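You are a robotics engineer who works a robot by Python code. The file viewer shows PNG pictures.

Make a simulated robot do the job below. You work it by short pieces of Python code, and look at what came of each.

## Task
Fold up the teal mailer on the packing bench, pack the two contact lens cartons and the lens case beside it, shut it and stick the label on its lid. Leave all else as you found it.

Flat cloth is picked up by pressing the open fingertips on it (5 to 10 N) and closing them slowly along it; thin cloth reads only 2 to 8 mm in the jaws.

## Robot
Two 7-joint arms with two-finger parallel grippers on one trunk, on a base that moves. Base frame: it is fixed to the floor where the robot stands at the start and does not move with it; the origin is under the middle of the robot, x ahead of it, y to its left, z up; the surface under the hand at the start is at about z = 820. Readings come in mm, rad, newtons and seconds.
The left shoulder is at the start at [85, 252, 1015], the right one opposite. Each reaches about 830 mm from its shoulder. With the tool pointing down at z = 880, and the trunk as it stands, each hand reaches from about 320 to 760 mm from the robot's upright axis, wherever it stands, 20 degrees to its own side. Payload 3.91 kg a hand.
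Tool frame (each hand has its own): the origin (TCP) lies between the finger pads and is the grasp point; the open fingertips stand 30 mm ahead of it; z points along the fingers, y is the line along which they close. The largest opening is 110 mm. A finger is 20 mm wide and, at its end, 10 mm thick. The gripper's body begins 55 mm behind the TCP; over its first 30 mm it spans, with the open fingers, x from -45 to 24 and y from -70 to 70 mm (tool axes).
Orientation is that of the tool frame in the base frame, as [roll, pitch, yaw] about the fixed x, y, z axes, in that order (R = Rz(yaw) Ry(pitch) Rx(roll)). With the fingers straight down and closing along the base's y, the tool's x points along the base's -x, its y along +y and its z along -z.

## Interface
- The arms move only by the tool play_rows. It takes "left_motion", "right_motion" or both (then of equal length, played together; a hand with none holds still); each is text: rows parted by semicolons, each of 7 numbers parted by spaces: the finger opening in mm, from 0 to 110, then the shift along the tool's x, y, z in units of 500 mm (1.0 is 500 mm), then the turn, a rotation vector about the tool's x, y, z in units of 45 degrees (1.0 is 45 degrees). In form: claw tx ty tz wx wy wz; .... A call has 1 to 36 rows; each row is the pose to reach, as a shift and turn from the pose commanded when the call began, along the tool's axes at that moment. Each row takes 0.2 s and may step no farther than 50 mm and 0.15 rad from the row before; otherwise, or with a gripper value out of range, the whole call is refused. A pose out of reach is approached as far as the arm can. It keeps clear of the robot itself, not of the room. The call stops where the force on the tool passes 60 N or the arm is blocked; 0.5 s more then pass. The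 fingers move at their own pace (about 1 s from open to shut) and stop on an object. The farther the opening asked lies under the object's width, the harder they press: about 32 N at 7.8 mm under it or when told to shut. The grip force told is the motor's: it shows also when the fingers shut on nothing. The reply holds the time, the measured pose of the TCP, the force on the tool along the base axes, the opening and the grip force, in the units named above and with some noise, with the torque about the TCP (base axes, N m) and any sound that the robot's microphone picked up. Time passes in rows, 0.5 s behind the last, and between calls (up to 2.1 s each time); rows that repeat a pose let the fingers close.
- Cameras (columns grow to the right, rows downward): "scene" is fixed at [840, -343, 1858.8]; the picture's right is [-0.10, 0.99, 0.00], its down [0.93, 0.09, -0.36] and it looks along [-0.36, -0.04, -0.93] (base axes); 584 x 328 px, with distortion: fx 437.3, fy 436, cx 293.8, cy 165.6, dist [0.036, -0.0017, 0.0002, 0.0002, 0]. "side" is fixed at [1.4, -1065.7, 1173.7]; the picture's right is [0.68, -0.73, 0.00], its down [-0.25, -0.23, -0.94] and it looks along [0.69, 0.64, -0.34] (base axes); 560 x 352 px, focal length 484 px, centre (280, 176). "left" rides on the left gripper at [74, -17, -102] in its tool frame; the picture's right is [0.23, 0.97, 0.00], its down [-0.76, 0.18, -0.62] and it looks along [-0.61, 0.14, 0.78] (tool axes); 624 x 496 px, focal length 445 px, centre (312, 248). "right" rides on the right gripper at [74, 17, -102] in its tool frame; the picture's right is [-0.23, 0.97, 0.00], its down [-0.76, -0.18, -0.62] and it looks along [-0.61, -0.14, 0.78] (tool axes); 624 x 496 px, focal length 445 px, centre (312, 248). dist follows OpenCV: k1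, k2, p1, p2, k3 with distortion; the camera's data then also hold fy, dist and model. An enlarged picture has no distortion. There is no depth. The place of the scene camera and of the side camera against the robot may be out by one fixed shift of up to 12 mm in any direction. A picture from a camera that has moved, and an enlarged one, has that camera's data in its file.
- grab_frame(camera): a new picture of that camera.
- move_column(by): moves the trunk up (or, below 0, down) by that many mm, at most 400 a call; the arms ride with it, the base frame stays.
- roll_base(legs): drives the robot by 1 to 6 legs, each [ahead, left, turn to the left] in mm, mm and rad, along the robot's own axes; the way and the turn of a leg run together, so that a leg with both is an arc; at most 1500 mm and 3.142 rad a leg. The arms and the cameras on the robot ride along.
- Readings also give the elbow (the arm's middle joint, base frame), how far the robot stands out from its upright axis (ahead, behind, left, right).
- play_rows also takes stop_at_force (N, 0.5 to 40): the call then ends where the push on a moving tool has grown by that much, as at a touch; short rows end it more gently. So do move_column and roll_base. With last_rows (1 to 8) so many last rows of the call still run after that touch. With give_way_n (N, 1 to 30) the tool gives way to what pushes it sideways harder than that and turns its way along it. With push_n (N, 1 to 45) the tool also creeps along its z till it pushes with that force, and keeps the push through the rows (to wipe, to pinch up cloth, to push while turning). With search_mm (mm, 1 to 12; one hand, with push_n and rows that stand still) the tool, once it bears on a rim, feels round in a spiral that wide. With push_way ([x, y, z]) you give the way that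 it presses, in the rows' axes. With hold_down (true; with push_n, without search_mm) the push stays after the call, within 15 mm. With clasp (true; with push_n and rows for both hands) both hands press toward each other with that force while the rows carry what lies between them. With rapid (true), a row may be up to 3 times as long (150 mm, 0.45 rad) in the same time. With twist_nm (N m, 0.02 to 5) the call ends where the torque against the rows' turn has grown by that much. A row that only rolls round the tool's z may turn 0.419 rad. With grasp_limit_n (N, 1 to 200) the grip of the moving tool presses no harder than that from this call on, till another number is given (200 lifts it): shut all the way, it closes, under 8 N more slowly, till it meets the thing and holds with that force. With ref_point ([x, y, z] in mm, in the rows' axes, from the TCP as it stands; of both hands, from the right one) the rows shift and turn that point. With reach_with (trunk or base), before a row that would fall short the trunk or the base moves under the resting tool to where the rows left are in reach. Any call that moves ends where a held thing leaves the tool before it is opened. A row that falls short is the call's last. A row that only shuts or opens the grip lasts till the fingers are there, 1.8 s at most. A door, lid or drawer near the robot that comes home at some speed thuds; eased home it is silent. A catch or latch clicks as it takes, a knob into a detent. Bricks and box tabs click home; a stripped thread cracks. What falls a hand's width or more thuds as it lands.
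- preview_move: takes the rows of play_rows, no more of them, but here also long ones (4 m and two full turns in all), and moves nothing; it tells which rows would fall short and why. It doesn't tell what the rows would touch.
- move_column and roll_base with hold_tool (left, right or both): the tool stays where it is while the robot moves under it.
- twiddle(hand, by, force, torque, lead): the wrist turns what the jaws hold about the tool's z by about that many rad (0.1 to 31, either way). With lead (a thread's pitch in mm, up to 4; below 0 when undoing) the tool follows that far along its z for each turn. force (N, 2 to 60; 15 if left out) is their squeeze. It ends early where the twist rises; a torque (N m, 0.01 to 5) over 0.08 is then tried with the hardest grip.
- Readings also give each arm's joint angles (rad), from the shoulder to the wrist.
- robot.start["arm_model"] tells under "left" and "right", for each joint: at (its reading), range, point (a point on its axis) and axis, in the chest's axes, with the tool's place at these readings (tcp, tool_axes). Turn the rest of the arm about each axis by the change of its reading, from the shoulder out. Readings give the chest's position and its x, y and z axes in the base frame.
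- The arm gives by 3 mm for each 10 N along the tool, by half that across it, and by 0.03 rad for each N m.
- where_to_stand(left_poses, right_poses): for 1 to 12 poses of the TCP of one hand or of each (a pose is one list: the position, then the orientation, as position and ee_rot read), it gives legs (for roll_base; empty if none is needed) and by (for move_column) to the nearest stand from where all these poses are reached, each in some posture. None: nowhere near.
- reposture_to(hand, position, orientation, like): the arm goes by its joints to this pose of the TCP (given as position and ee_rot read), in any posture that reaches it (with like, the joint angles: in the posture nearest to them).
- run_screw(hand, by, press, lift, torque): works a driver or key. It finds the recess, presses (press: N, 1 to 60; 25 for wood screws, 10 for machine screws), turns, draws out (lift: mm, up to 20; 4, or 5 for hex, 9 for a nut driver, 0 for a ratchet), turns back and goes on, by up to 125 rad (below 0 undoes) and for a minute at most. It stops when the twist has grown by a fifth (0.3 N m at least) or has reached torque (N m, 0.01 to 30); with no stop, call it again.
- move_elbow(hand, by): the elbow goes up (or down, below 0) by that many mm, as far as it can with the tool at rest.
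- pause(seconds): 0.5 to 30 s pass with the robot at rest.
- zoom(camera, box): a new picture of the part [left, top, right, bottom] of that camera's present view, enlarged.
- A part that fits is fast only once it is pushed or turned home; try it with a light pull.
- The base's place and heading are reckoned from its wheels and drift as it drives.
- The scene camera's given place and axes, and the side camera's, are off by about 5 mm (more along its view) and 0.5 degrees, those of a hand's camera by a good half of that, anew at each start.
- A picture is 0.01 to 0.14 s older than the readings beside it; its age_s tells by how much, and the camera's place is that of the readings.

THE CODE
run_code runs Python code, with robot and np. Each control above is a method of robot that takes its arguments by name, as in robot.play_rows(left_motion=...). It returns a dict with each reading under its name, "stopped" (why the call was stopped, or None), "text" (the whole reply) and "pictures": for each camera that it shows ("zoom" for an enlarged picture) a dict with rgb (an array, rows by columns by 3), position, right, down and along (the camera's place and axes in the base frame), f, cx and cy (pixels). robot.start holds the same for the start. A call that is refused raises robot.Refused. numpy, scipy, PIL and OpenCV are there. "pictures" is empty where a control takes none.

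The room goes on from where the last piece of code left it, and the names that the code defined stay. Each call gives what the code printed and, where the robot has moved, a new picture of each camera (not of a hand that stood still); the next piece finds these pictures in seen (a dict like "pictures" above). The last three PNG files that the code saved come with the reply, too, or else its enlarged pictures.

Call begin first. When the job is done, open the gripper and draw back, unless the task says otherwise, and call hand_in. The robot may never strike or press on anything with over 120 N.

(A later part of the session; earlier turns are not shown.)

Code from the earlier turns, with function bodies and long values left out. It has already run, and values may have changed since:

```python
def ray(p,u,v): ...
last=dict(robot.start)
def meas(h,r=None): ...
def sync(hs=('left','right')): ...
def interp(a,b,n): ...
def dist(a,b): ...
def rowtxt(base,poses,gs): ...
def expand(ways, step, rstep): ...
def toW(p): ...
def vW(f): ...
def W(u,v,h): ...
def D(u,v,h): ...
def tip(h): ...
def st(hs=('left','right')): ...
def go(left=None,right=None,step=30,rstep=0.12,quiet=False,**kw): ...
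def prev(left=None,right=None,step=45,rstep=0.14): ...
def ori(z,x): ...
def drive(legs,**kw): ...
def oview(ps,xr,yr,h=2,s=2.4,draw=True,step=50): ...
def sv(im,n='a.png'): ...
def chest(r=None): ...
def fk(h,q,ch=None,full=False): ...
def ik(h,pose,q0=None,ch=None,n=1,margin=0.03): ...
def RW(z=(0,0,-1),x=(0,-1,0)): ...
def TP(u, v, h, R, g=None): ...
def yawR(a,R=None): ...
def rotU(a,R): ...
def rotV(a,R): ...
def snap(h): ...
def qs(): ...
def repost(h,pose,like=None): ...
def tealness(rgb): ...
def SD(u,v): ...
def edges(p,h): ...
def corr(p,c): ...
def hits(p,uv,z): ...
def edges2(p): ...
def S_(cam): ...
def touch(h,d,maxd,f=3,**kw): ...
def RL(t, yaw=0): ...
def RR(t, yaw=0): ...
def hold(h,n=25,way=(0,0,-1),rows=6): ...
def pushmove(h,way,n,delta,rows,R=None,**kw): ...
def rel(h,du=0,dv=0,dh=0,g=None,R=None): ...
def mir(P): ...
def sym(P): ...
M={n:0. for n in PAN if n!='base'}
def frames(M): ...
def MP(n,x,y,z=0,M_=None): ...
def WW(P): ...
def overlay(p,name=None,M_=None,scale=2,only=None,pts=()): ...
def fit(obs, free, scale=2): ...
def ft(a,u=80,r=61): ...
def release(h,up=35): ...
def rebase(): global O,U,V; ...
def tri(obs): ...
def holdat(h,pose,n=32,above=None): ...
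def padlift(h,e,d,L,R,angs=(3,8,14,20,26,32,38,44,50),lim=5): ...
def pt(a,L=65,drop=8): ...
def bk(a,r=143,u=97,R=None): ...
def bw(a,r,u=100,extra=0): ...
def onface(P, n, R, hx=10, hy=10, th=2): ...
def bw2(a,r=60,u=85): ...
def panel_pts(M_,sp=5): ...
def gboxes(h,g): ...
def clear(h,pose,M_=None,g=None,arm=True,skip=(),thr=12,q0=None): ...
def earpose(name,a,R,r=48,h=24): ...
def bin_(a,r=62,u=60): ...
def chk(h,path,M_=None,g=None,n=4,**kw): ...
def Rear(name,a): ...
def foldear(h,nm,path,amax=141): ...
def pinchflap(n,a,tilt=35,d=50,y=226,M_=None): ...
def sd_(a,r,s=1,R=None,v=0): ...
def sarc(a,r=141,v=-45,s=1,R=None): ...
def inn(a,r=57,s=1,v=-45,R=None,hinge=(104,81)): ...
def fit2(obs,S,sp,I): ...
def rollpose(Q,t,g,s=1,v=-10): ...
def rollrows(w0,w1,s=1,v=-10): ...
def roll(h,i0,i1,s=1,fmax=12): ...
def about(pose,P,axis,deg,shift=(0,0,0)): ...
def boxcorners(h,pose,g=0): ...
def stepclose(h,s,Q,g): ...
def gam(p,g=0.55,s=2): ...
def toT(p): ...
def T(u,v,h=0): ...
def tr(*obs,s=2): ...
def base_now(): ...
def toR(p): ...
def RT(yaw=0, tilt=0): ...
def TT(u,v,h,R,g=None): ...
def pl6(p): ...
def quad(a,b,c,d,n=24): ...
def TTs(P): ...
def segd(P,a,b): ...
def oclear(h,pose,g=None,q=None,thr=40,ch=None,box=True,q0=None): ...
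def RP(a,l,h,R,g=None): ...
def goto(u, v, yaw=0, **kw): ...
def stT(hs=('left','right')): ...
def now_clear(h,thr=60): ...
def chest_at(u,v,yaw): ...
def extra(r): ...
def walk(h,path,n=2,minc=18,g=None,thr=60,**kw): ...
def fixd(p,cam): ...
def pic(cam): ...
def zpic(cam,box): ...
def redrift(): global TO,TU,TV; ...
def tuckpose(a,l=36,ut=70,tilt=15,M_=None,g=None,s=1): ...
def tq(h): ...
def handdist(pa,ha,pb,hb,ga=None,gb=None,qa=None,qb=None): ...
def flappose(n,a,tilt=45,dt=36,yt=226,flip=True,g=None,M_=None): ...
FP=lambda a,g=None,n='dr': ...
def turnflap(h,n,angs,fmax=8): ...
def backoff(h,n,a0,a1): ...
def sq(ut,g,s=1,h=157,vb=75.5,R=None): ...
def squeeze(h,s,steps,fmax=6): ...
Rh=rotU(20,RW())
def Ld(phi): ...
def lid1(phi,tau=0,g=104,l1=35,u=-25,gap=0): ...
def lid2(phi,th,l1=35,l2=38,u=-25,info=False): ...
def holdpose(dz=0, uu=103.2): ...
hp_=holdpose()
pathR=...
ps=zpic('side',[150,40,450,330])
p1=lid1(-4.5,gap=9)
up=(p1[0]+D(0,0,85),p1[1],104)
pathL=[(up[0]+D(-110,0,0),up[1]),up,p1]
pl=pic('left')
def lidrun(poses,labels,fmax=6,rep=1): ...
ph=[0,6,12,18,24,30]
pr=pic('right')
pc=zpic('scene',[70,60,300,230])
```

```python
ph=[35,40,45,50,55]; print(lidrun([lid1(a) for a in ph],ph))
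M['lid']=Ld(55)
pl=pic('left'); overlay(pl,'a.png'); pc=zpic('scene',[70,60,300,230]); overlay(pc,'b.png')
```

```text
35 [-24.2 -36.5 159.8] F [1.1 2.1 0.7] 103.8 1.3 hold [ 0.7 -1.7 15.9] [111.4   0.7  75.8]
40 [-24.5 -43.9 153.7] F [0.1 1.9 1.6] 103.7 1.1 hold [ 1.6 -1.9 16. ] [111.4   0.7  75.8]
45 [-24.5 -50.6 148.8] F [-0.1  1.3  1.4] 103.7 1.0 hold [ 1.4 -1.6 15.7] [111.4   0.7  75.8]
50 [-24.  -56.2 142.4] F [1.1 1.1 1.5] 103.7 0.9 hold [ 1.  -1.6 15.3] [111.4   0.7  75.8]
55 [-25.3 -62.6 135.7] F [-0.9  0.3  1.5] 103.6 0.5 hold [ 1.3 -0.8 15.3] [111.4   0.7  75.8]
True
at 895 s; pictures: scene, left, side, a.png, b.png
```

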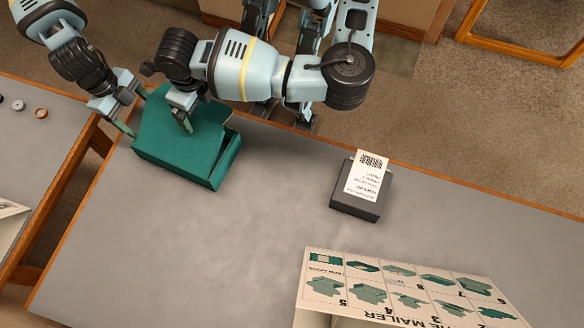

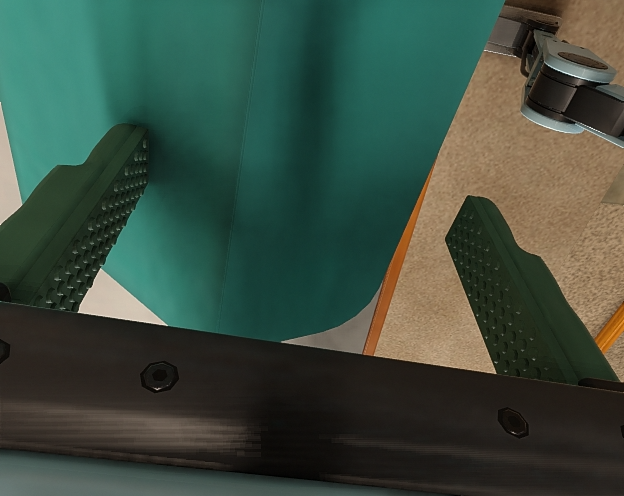

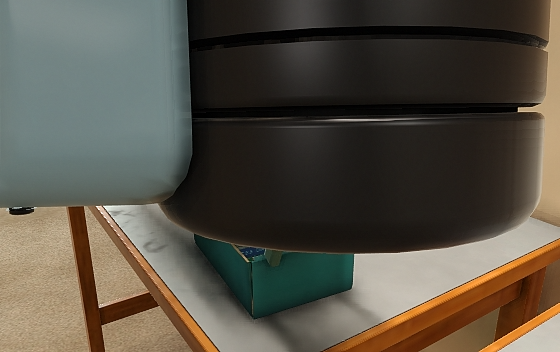

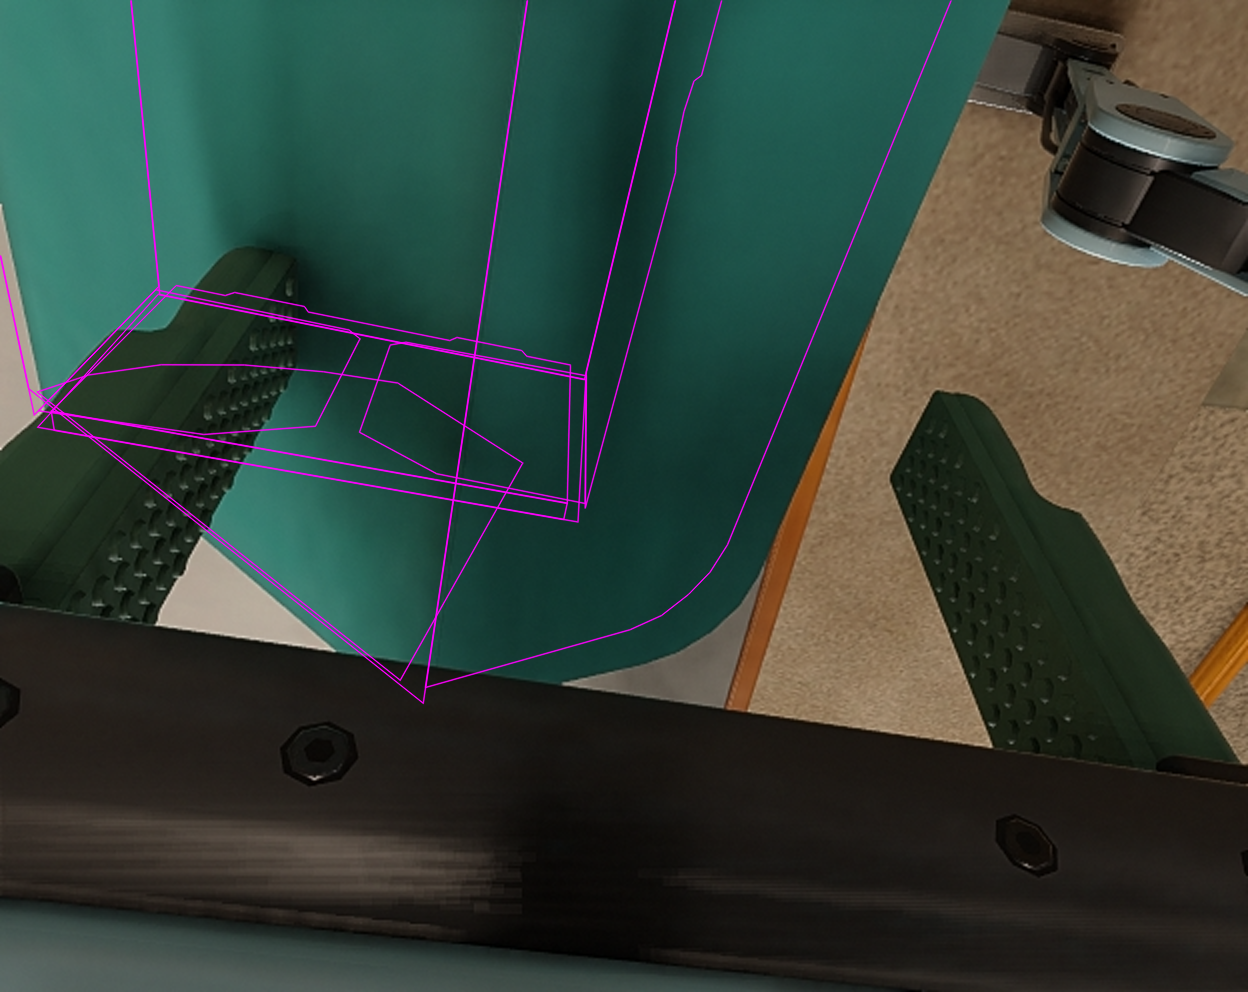

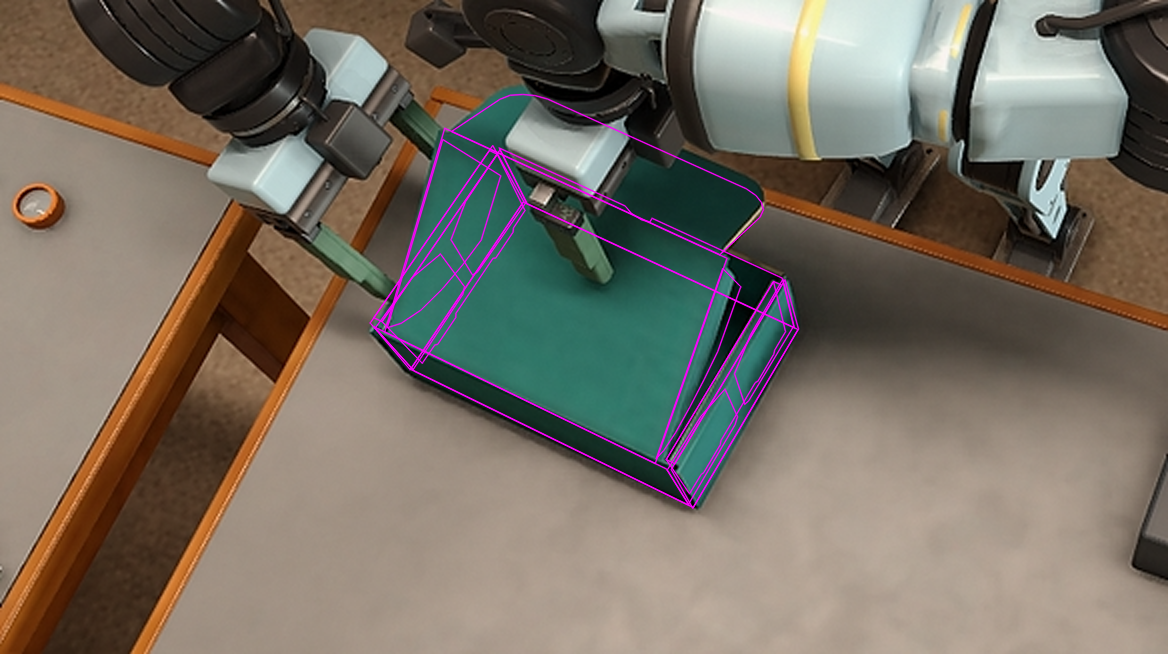

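```python
M['tuck']=65
fit([(pl,'tuck',-72,350,764,562),(pl,'tuck',-93,330,672,655),(pc,'tuck',72,350,519,87),(pc,'lid',-98,282,728,256)],['tuck'])
th0=M['tuck']; lid2(55,th0,info=True)
t0=np.degrees(np.arctan2(vW(lid2(55,th0)[1][:,1])[2],vW(lid2(55,th0)[1][:,1])[1])); 
t0=-7
gs=[104,99,94,89,84,79,74,70]
print(lidrun([lid1(55,t0*min(1,i/2),g) for i,g in enumerate(gs)],gs,rep=2))
pl=pic('left'); overlay(pl,'a.png')
```

```text
{'tuck': 55.8} res 27.9
55 55.78775575528454 g 66.0 tau -5.9 P2 [-75.4 143.3] tuck tip [-103.3  132.8]
104 [-25.3 -62.6 135.7] F [-0.7  1.5  2.5] 103.6 0.4 hold [ 1.5 -0.6 15.8] [111.4   0.7  75.8]
99 [-23.8 -59.5 139.1] F [-0.6  0.6  2.2] 98.8 0.3 hold [ 0.9 -2.1 16.8] [111.4   0.7  75.8]
94 [-24.2 -57.2 143.3] F [1.2 0.7 0.8] 94.1 0.1 hold [ 0.2 -1.1 16.1] [111.4   0.7  75.7]
89 [-24.9 -54.  141. ] F [-0.4  0.8  0.6] 89.1 0.4 hold [ 1.6 -1.  15.7] [111.4   0.7  75.7]
84 [-24.7 -52.6 140.2] F [0.5 0.7 1.5] 83.8 0.1 hold [ 0.8 -0.4 16. ] [111.4   0.7  75.7]
79 [-24.  -50.1 141.3] F [0.7 1.1 1.3] 79.3 0.2 hold [ 1.5 -1.9 15.7] [111.4   0.8  75.7]
74 [-24.  -46.4 140.8] F [-1.   1.1  0.7] 74.1 0.3 hold [ 1.7 -0.9 16. ] [111.4   0.8  75.7]
70 [-24.5 -44.4 140.3] F [ 0.8 -0.1  0.4] 70.2 0.4 hold [ 0.7 -1.1 16.5] [111.4   0.8  75.7]
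True
at 900 s; pictures: scene, left, side, a.png
```

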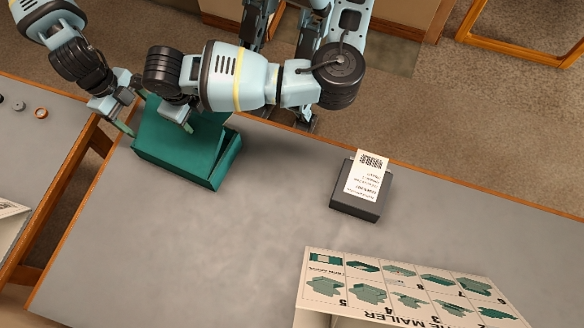

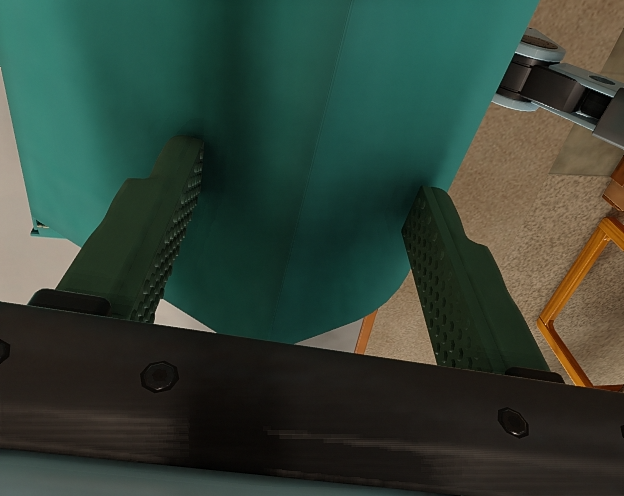

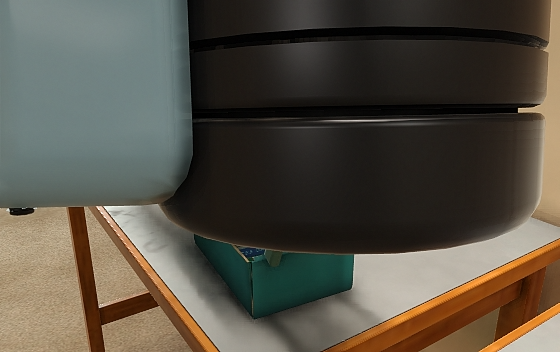

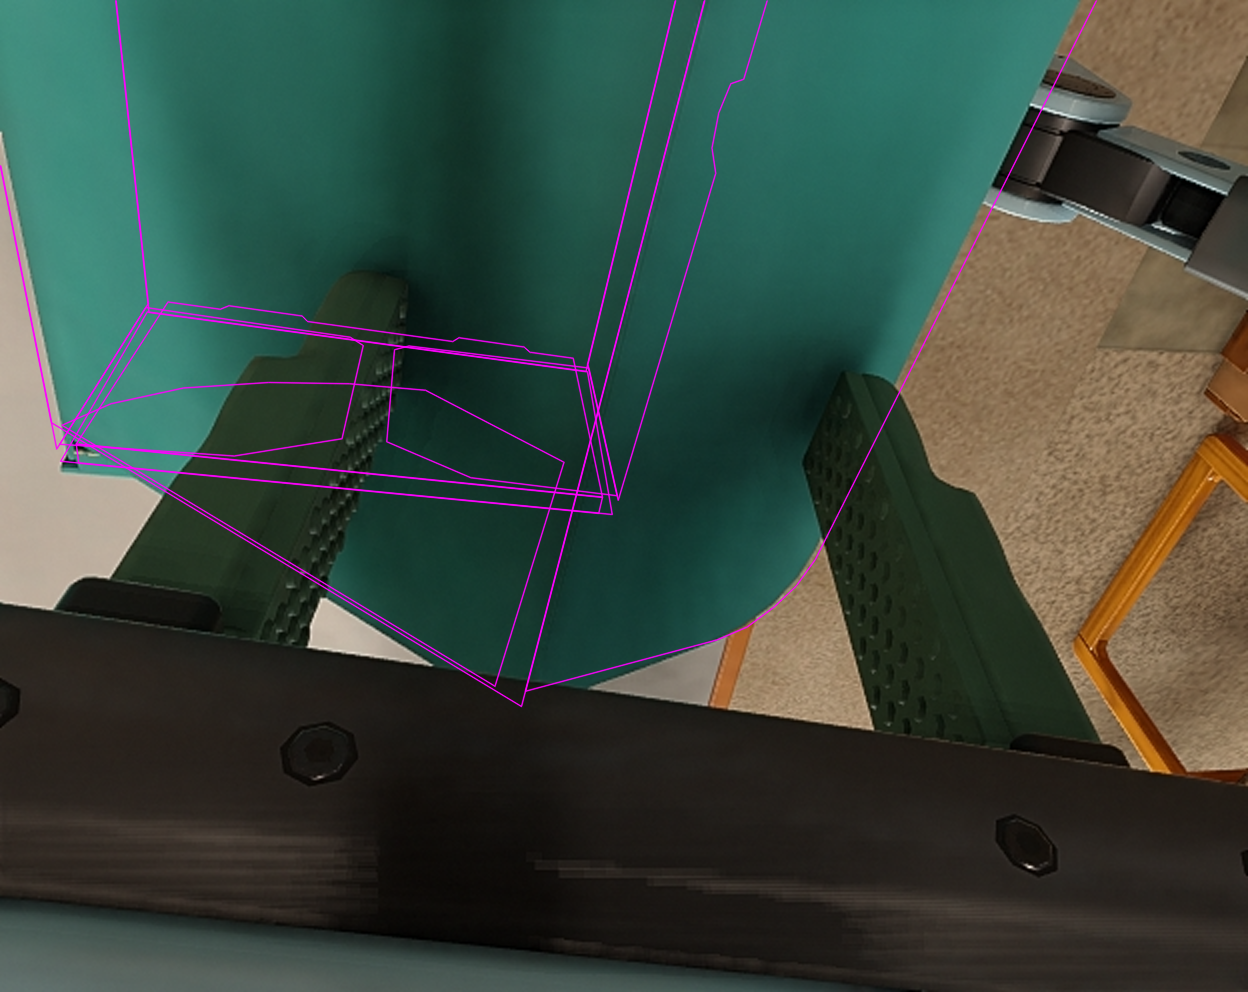

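```python
ths=[56,68,79,89,98,106]
print(lidrun([lid2(55,t) for t in ths],ths,rep=2,fmax=8))
M['tuck']=106
pl=pic('left'); overlay(pl,'a.png'); pc=zpic('scene',[70,60,300,230]); overlay(pc,'b.png'); pr=pic('right'); overlay(pr,'c.png')
```

```text
56 [-26.7 -43.2 139.9] F [-1.2 -0.2  0.9] 66.2 0.2 hold [ 1.5 -1.1 15.7] [111.4   0.8  75.7]
68 [-23.5 -42.2 135.9] F [-0.5 -0.8  1.4] 62.5 0.6 hold [ 1.6 -0.8 15.7] [111.4   0.8  75.7]
79 [-24.6 -41.  132. ] F [ 0.2 -1.2  2.4] 58.5 0.4 hold [ 1.7 -0.4 15.9] [111.4   0.8  75.7]
89 [-24.2 -39.1 129.4] F [ 0.9 -2.6  3. ] 55.2 1.4 hold [-0.6 -0.3 15.4] [111.4   0.8  75.7]
98 [-24.4 -36.8 129. ] F [ 0.  -2.9  1.9] 51.0 0.8 hold [ 1.6 -0.2 14.4] [111.4   0.8  75.7]
106 [-25.4 -33.  128.1] F [-0.3 -3.7  2.6] 47.8 0.8 hold [ 1.2 -0.  15. ] [111.4   0.8  75.7]
True
at 905 s; pictures: scene, left, side, a.png, b.png, c.png
```

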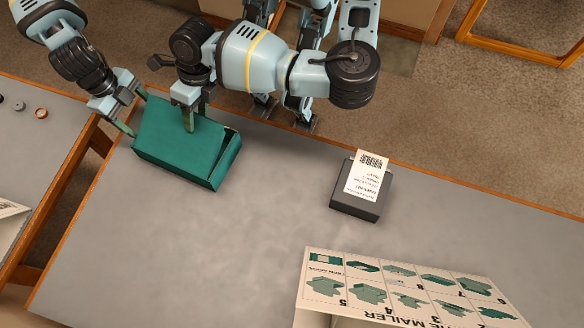

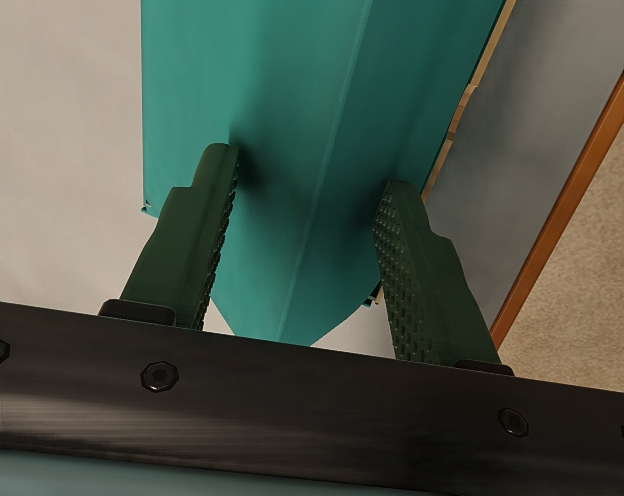

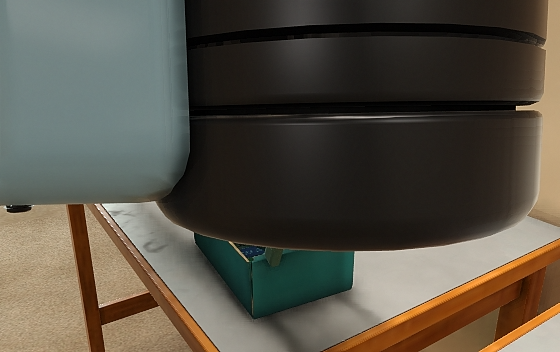

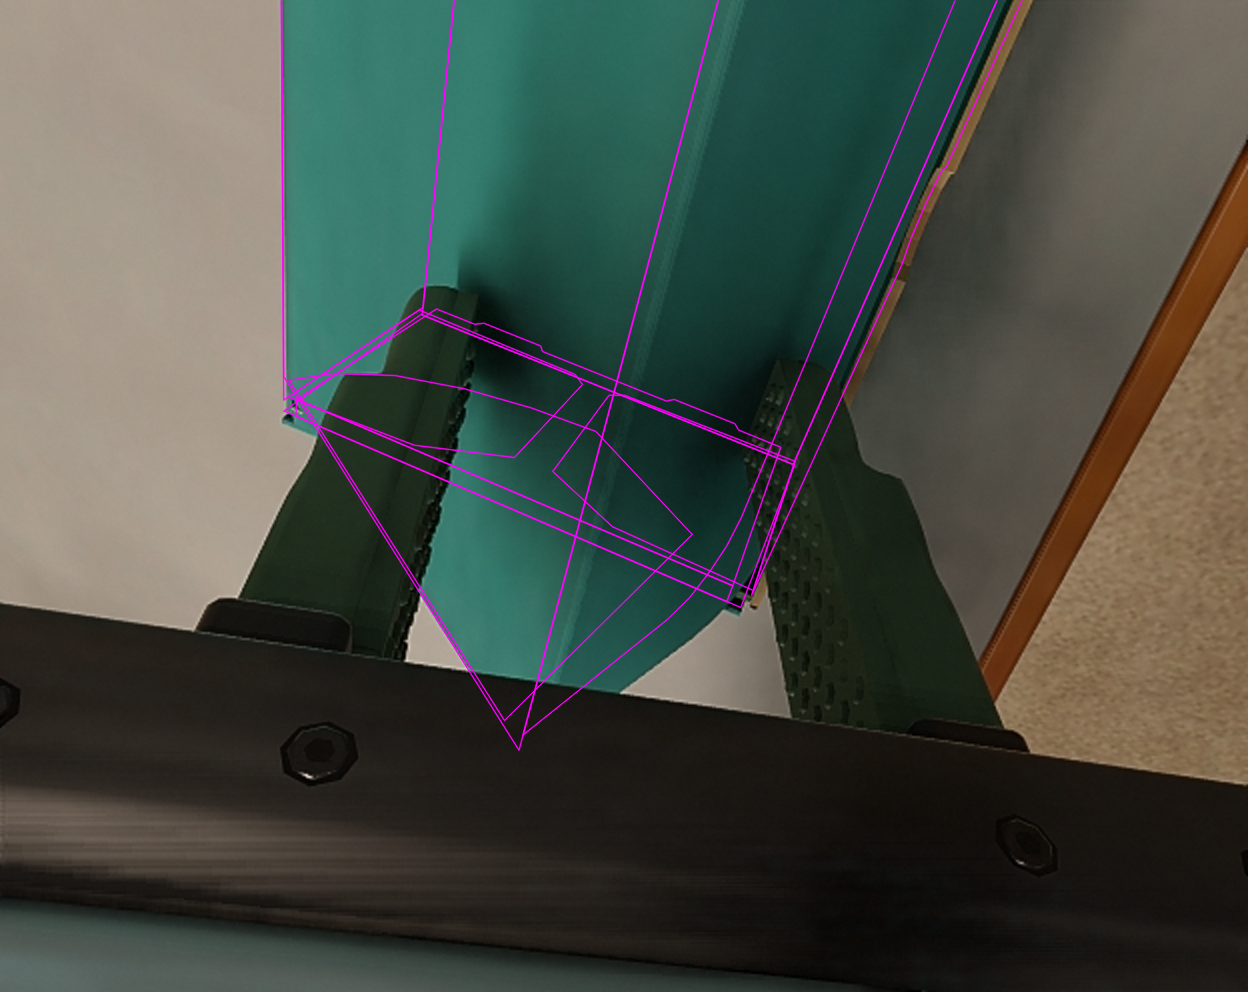

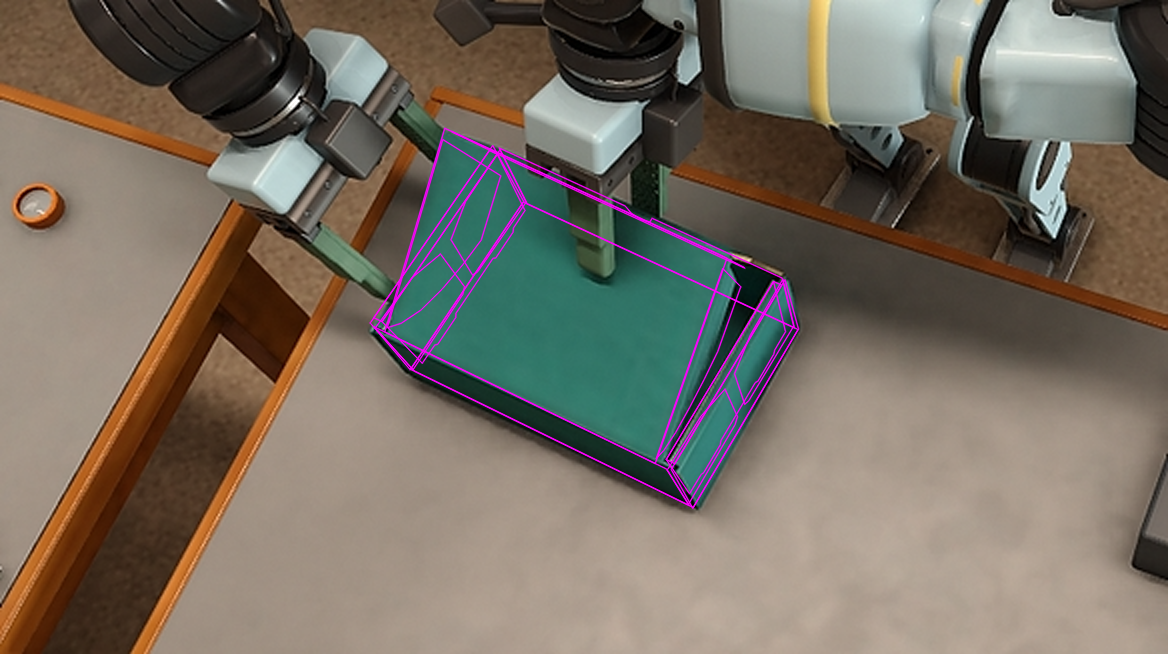

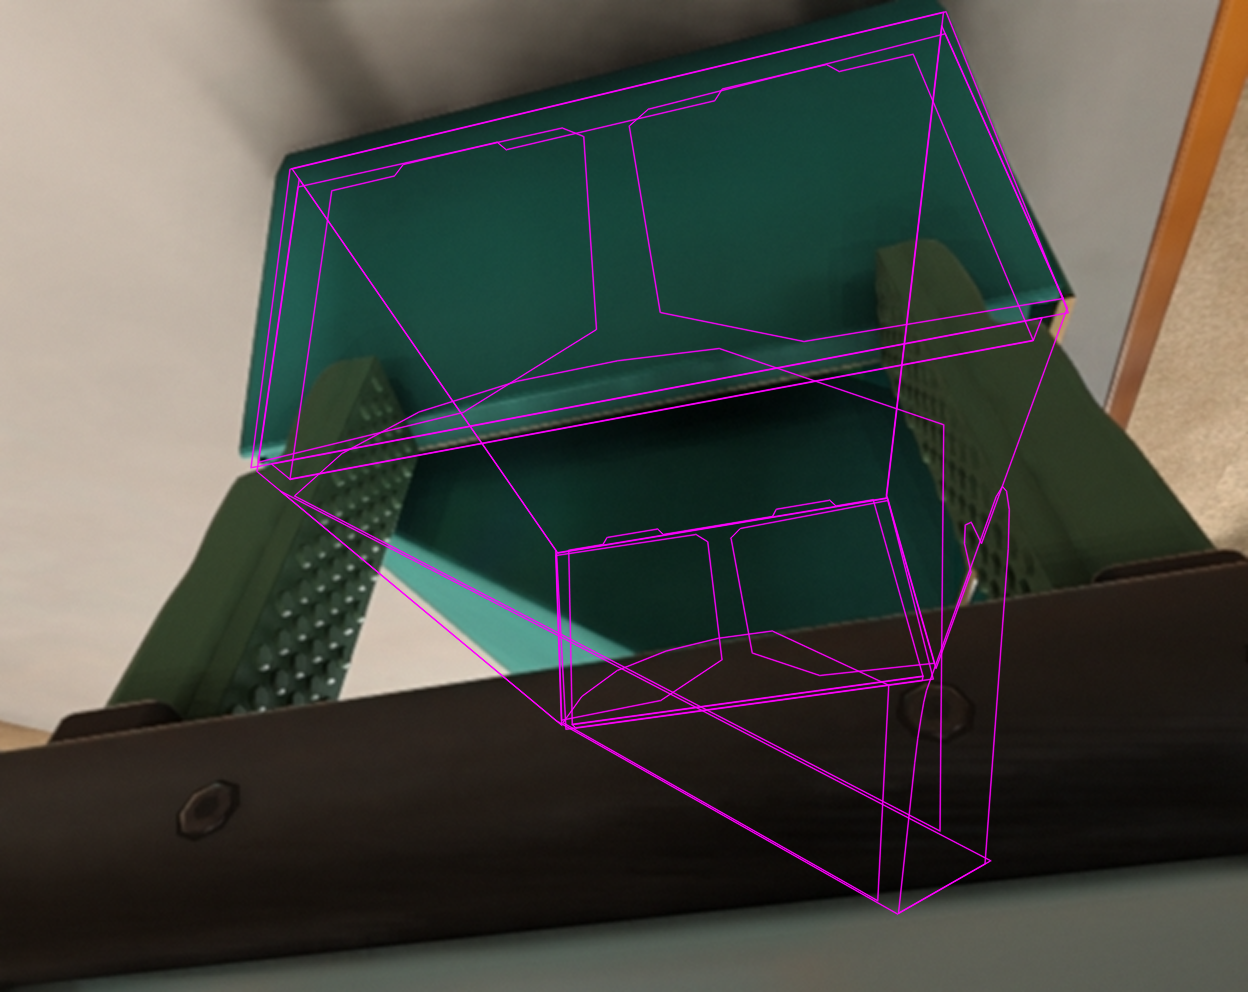

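```python
print(lidrun([lid2(55,113),lid2(57.5,113),lid2(59.5,113)],[55,57.5,59.5],rep=2,fmax=8))
M.update(tuck=106,lid=Ld(59.5))
pl=pic('left'); overlay(pl,'a.png',only=['tuck','F']); sv(gam(zpic('left',[330,0,560,183]),0.7,2),'b.png')
```

```text
55 [-23.4 -32.9 126.9] F [-0.6 -4.   2.9] 44.2 1.5 hold [ 1.3 -0.5 15.5] [111.4   0.8  75.7]
57.5 [-25.1 -33.1 120.7] F [ 1.4 -3.1  3.1] 43.9 1.7 hold [ 1.5 -0.6 14.5] [111.4   0.8  75.7]
59.5 [-24.1 -35.3 118. ] F [ 0.8 -1.2  2. ] 43.8 2.2 hold [-0.3 -0.5 15.2] [111.4   0.8  75.7]
True
at 907 s; pictures: scene, left, side, a.png, b.png
```

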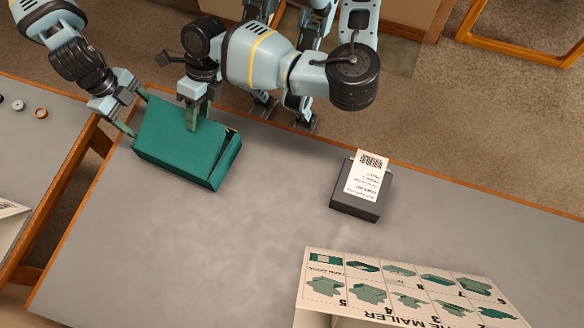

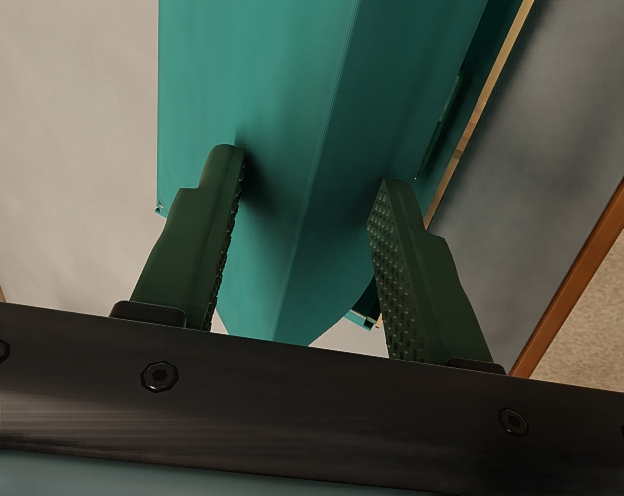

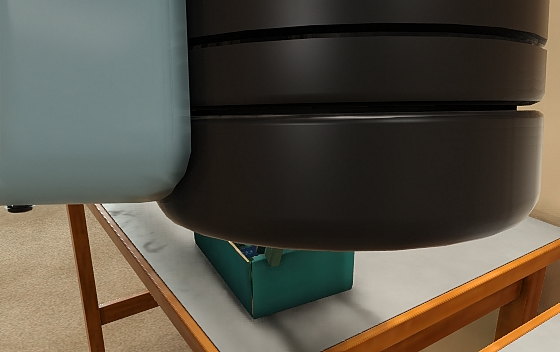

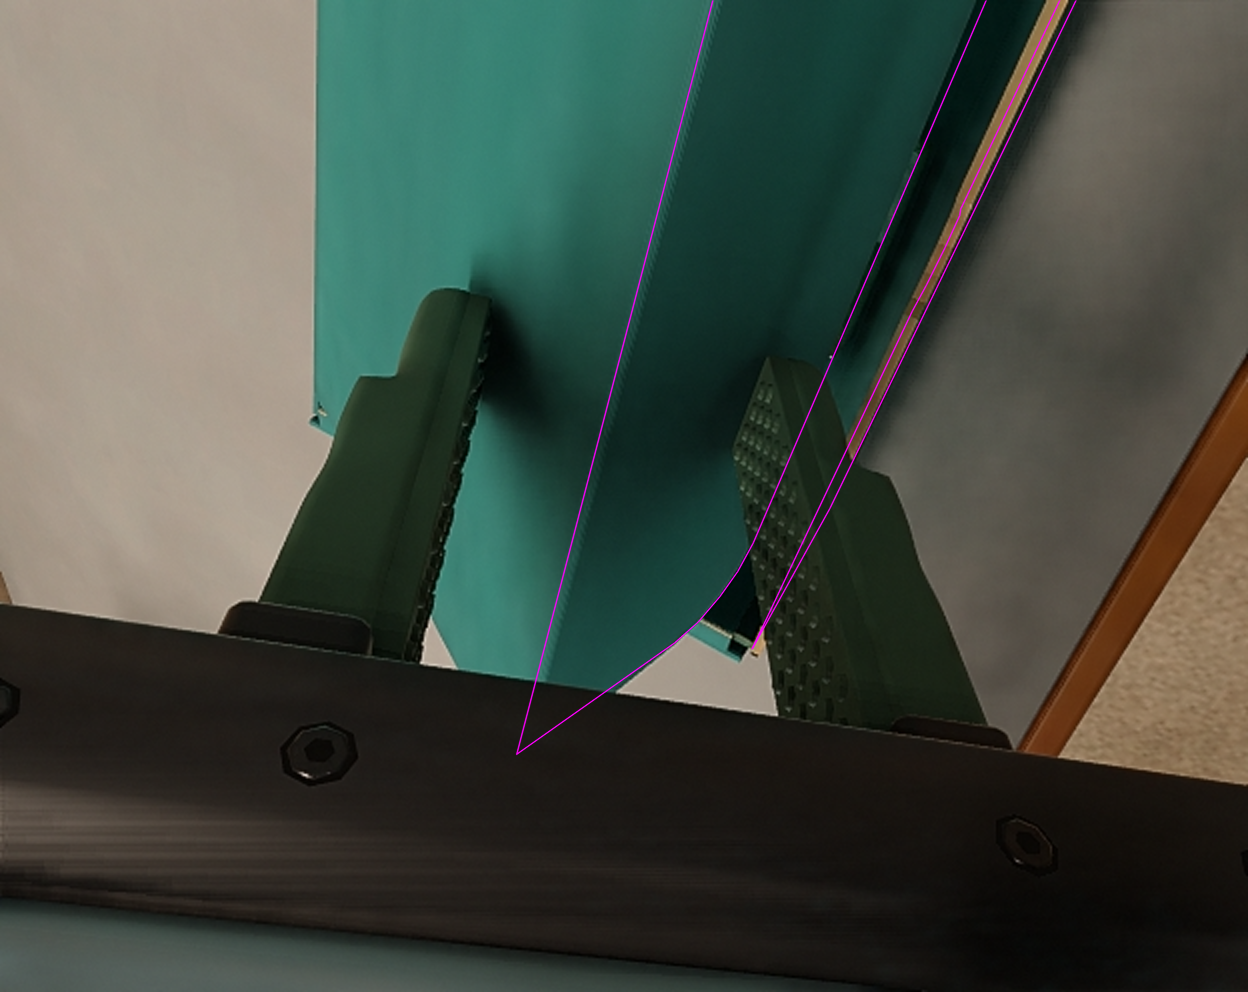

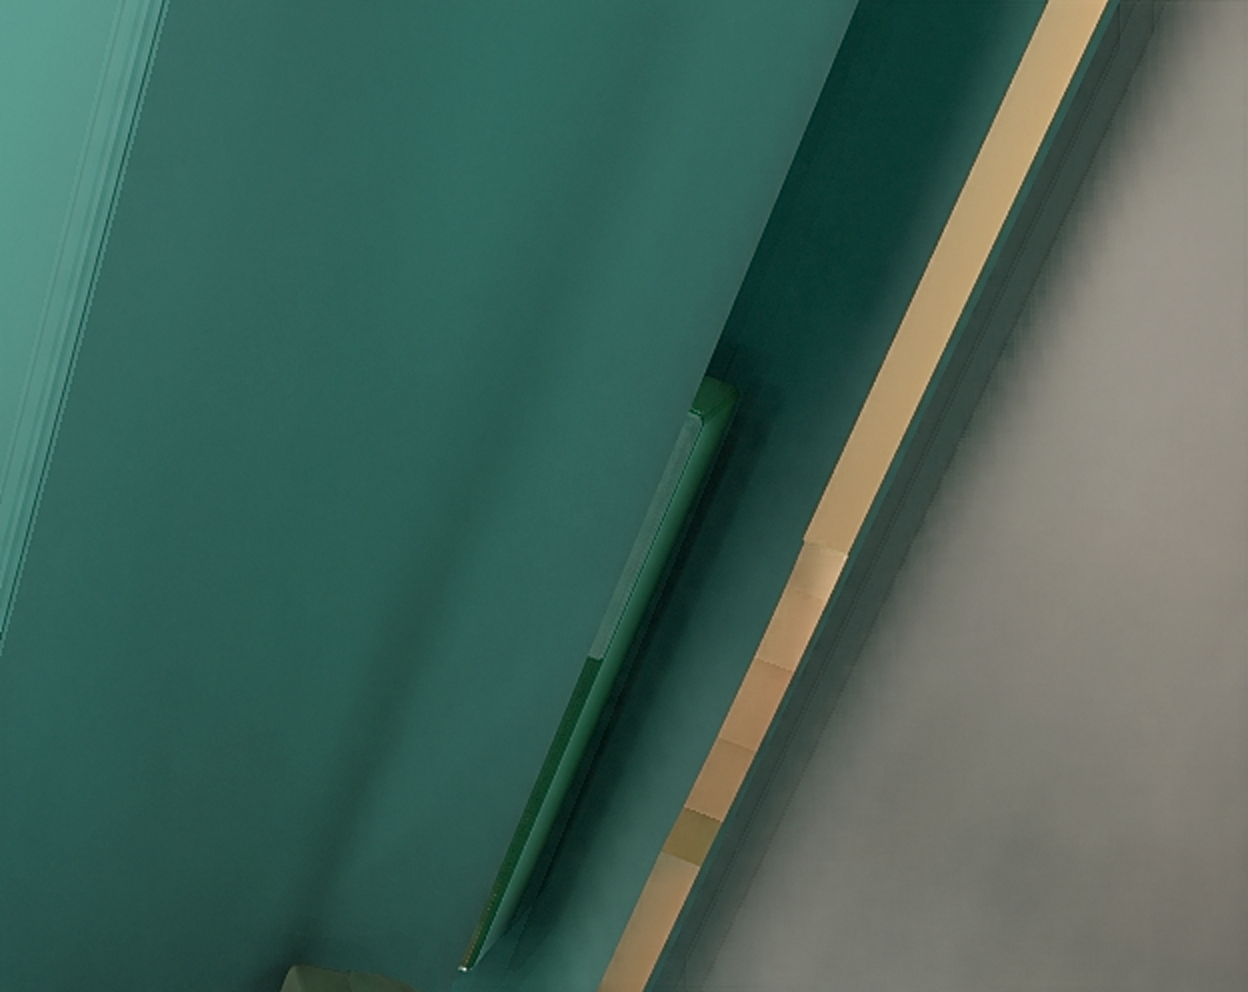

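```python
ph=[62,64.5,67,69]
ok=lidrun([lid2(a,113) for a in ph],ph,fmax=8)
if ok:
    p=lid2(69,113); t1=np.degrees(np.arctan2(vW(p[1][:,1])[2],vW(p[1][:,1])[1])); print(t1)
    seq=[(69,t1-2,49),(69,t1-5,55),(69,t1-8,62),(70,t1-11,70),(71,t1-14,80)]
    ok=lidrun([lid1(*s) for s in seq],seq,rep=2,fmax=8)
M.update(tuck=100,lid=Ld(71))
pl=pic('left'); overlay(pl,'a.png',only=['tuck','F','lid'])
```

```text
62 [-24.4 -36.6 114.3] F [ 0.7 -2.8  1.5] 44.0 1.8 hold [ 1.  -0.2 14.6] [111.4   0.8  75.7]
64.5 [-24.2 -36.7 109.2] F [ 0.9 -1.4  1.4] 44.0 1.2 hold [ 0.  -1.9 15.2] [111.4   0.8  75.7]
67 [-24.1 -39.8 103. ] F [ 1.7 -2.2  1.6] 44.1 2.1 hold [ 0.2 -0.3 15.3] [111.4   0.8  75.7]
69 [-25.8 -40.2  99.4] F [ 1.8 -2.7  1.2] 44.1 1.2 hold [ 0.7 -0.3 14.7] [111.4   0.8  75.7]
-141.21964820160127
  >> ['left hand out of reach, approached as far as the arm can: row 19 (row 19: joint 3, 5 at its end (1 is at the shoulder); short by 3.0 mm and 0.07 rad)']
OFF TARGET
l tip [-24.2  -8.9 118.5] F [-2.9 -2.6  1.3] open 48.5 gf 0.1 err 24.0 0.904
(69, np.float64(-143.21964820160127), 49) [-24.2  -8.9 118.5] F [-2.9 -2.6  1.3] 48.5 0.1 hold [ 0.9  0.6 13.2] [110.7   1.7  74.3]
at 914 s; pictures: scene, left, side, a.png
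```

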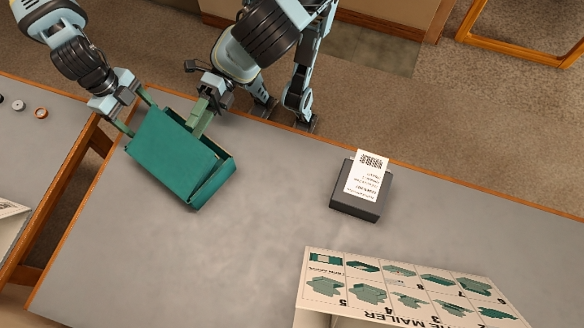

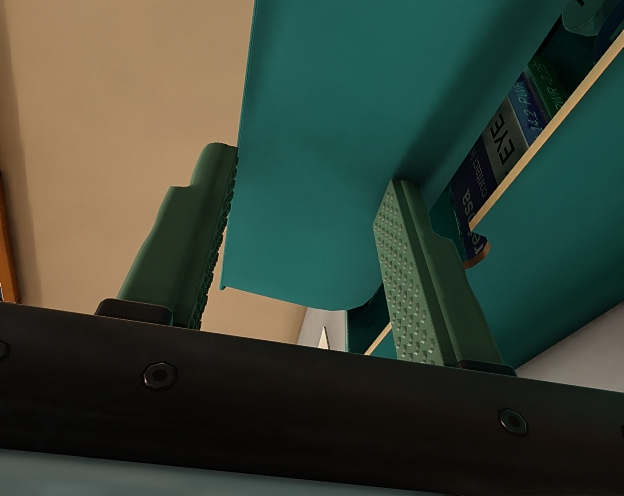

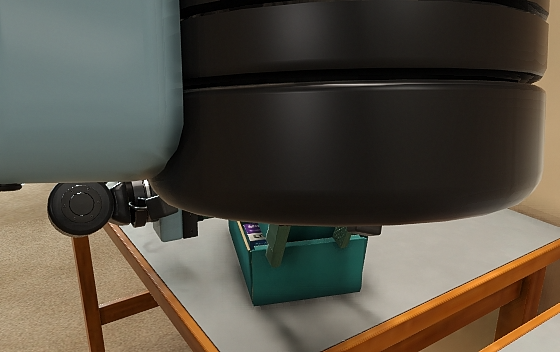

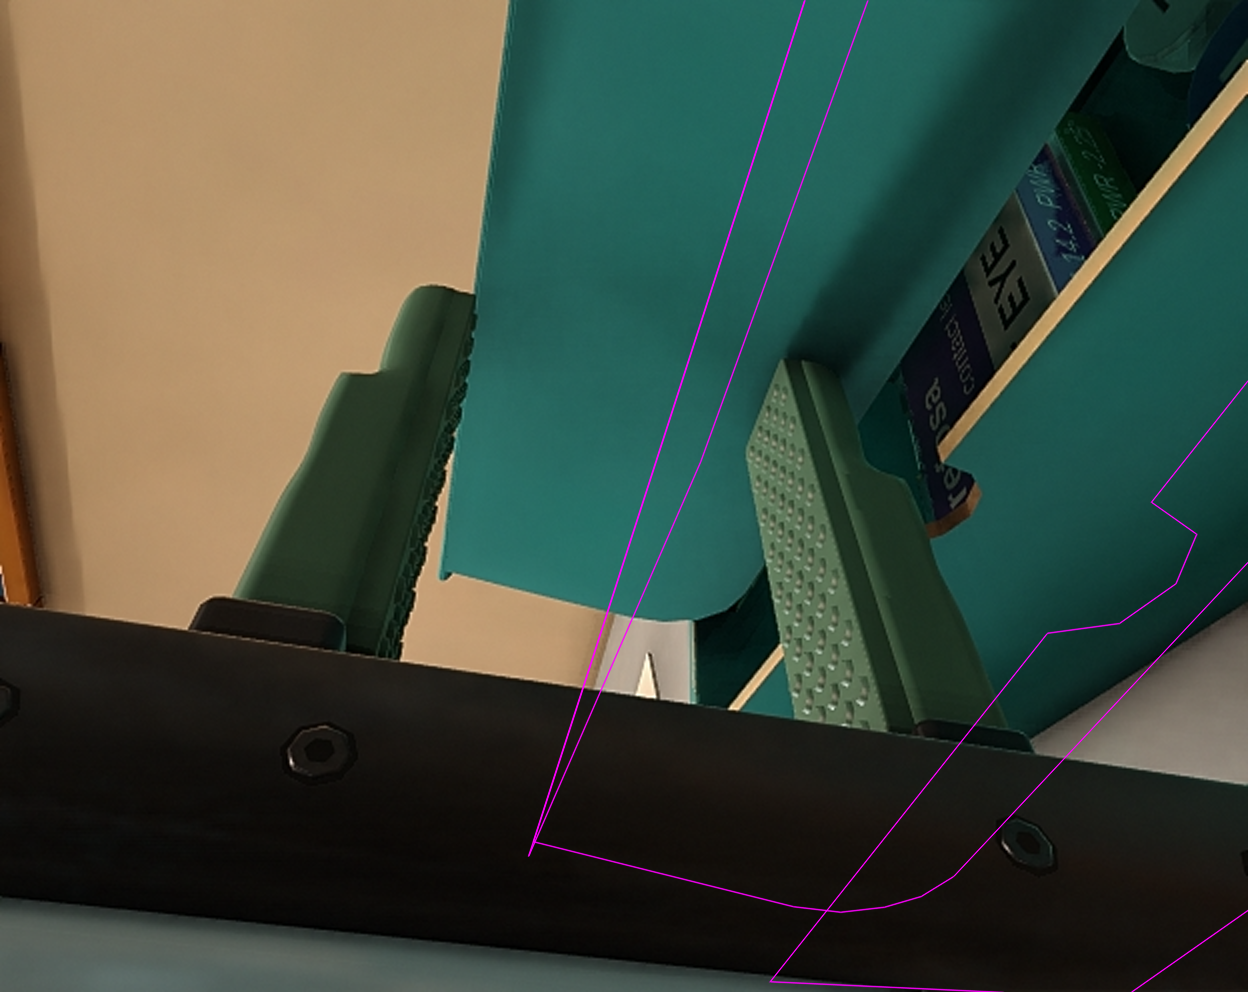

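```python
st(); qs()
def tauof(R): z=vW(R[:,2]); return np.degrees(np.arctan2(z[1],-z[2]))
print('tau',tauof(meas('left')[1]), vW(meas('left')[1][:,2]).round(2))
_,_,pts,_=fk('left',last['left_joint angles'],full=True); print([toT(x).round() for x in pts[3:]])
pl=pic('left'); pr=pic('right'); pc=zpic('scene',[70,60,300,230]); ps=zpic('side',[30,130,400,352])
sv(gam(pc,0.8,2),'a.png'); sv(gam(ps,0.8,2),'b.png'); sv(gam(pr,0.7,2),'c.png')
```

```text
l tip [-24.2  -8.9 118.5] F [-2.9 -2.6  1.3] open 48.5 gf 0.1 err 0.0 0.000
r tip [110.7   1.7  74.3] F [ 0.9  0.6 13.2] open 79.9 gf 0.5 err 5.7 0.030
l [2.232, -0.124, -2.562, 2.056, -2.866, 1.908, 1.117] elbow [-162. -151.  387.]
r [2.054, 0.567, -1.831, 1.606, -1.302, 0.981, 2.487] elbow [ 438. -183.  345.]
tau 88.72767693147675 [-0.02  1.   -0.02]
[array([-375.,   17.,  388.]), array([-324.,    4.,  300.]), array([-246.,  -79.,  124.]), array([-240.,  -24.,  123.])]
at 914 s; pictures: a.png, b.png, c.png
```

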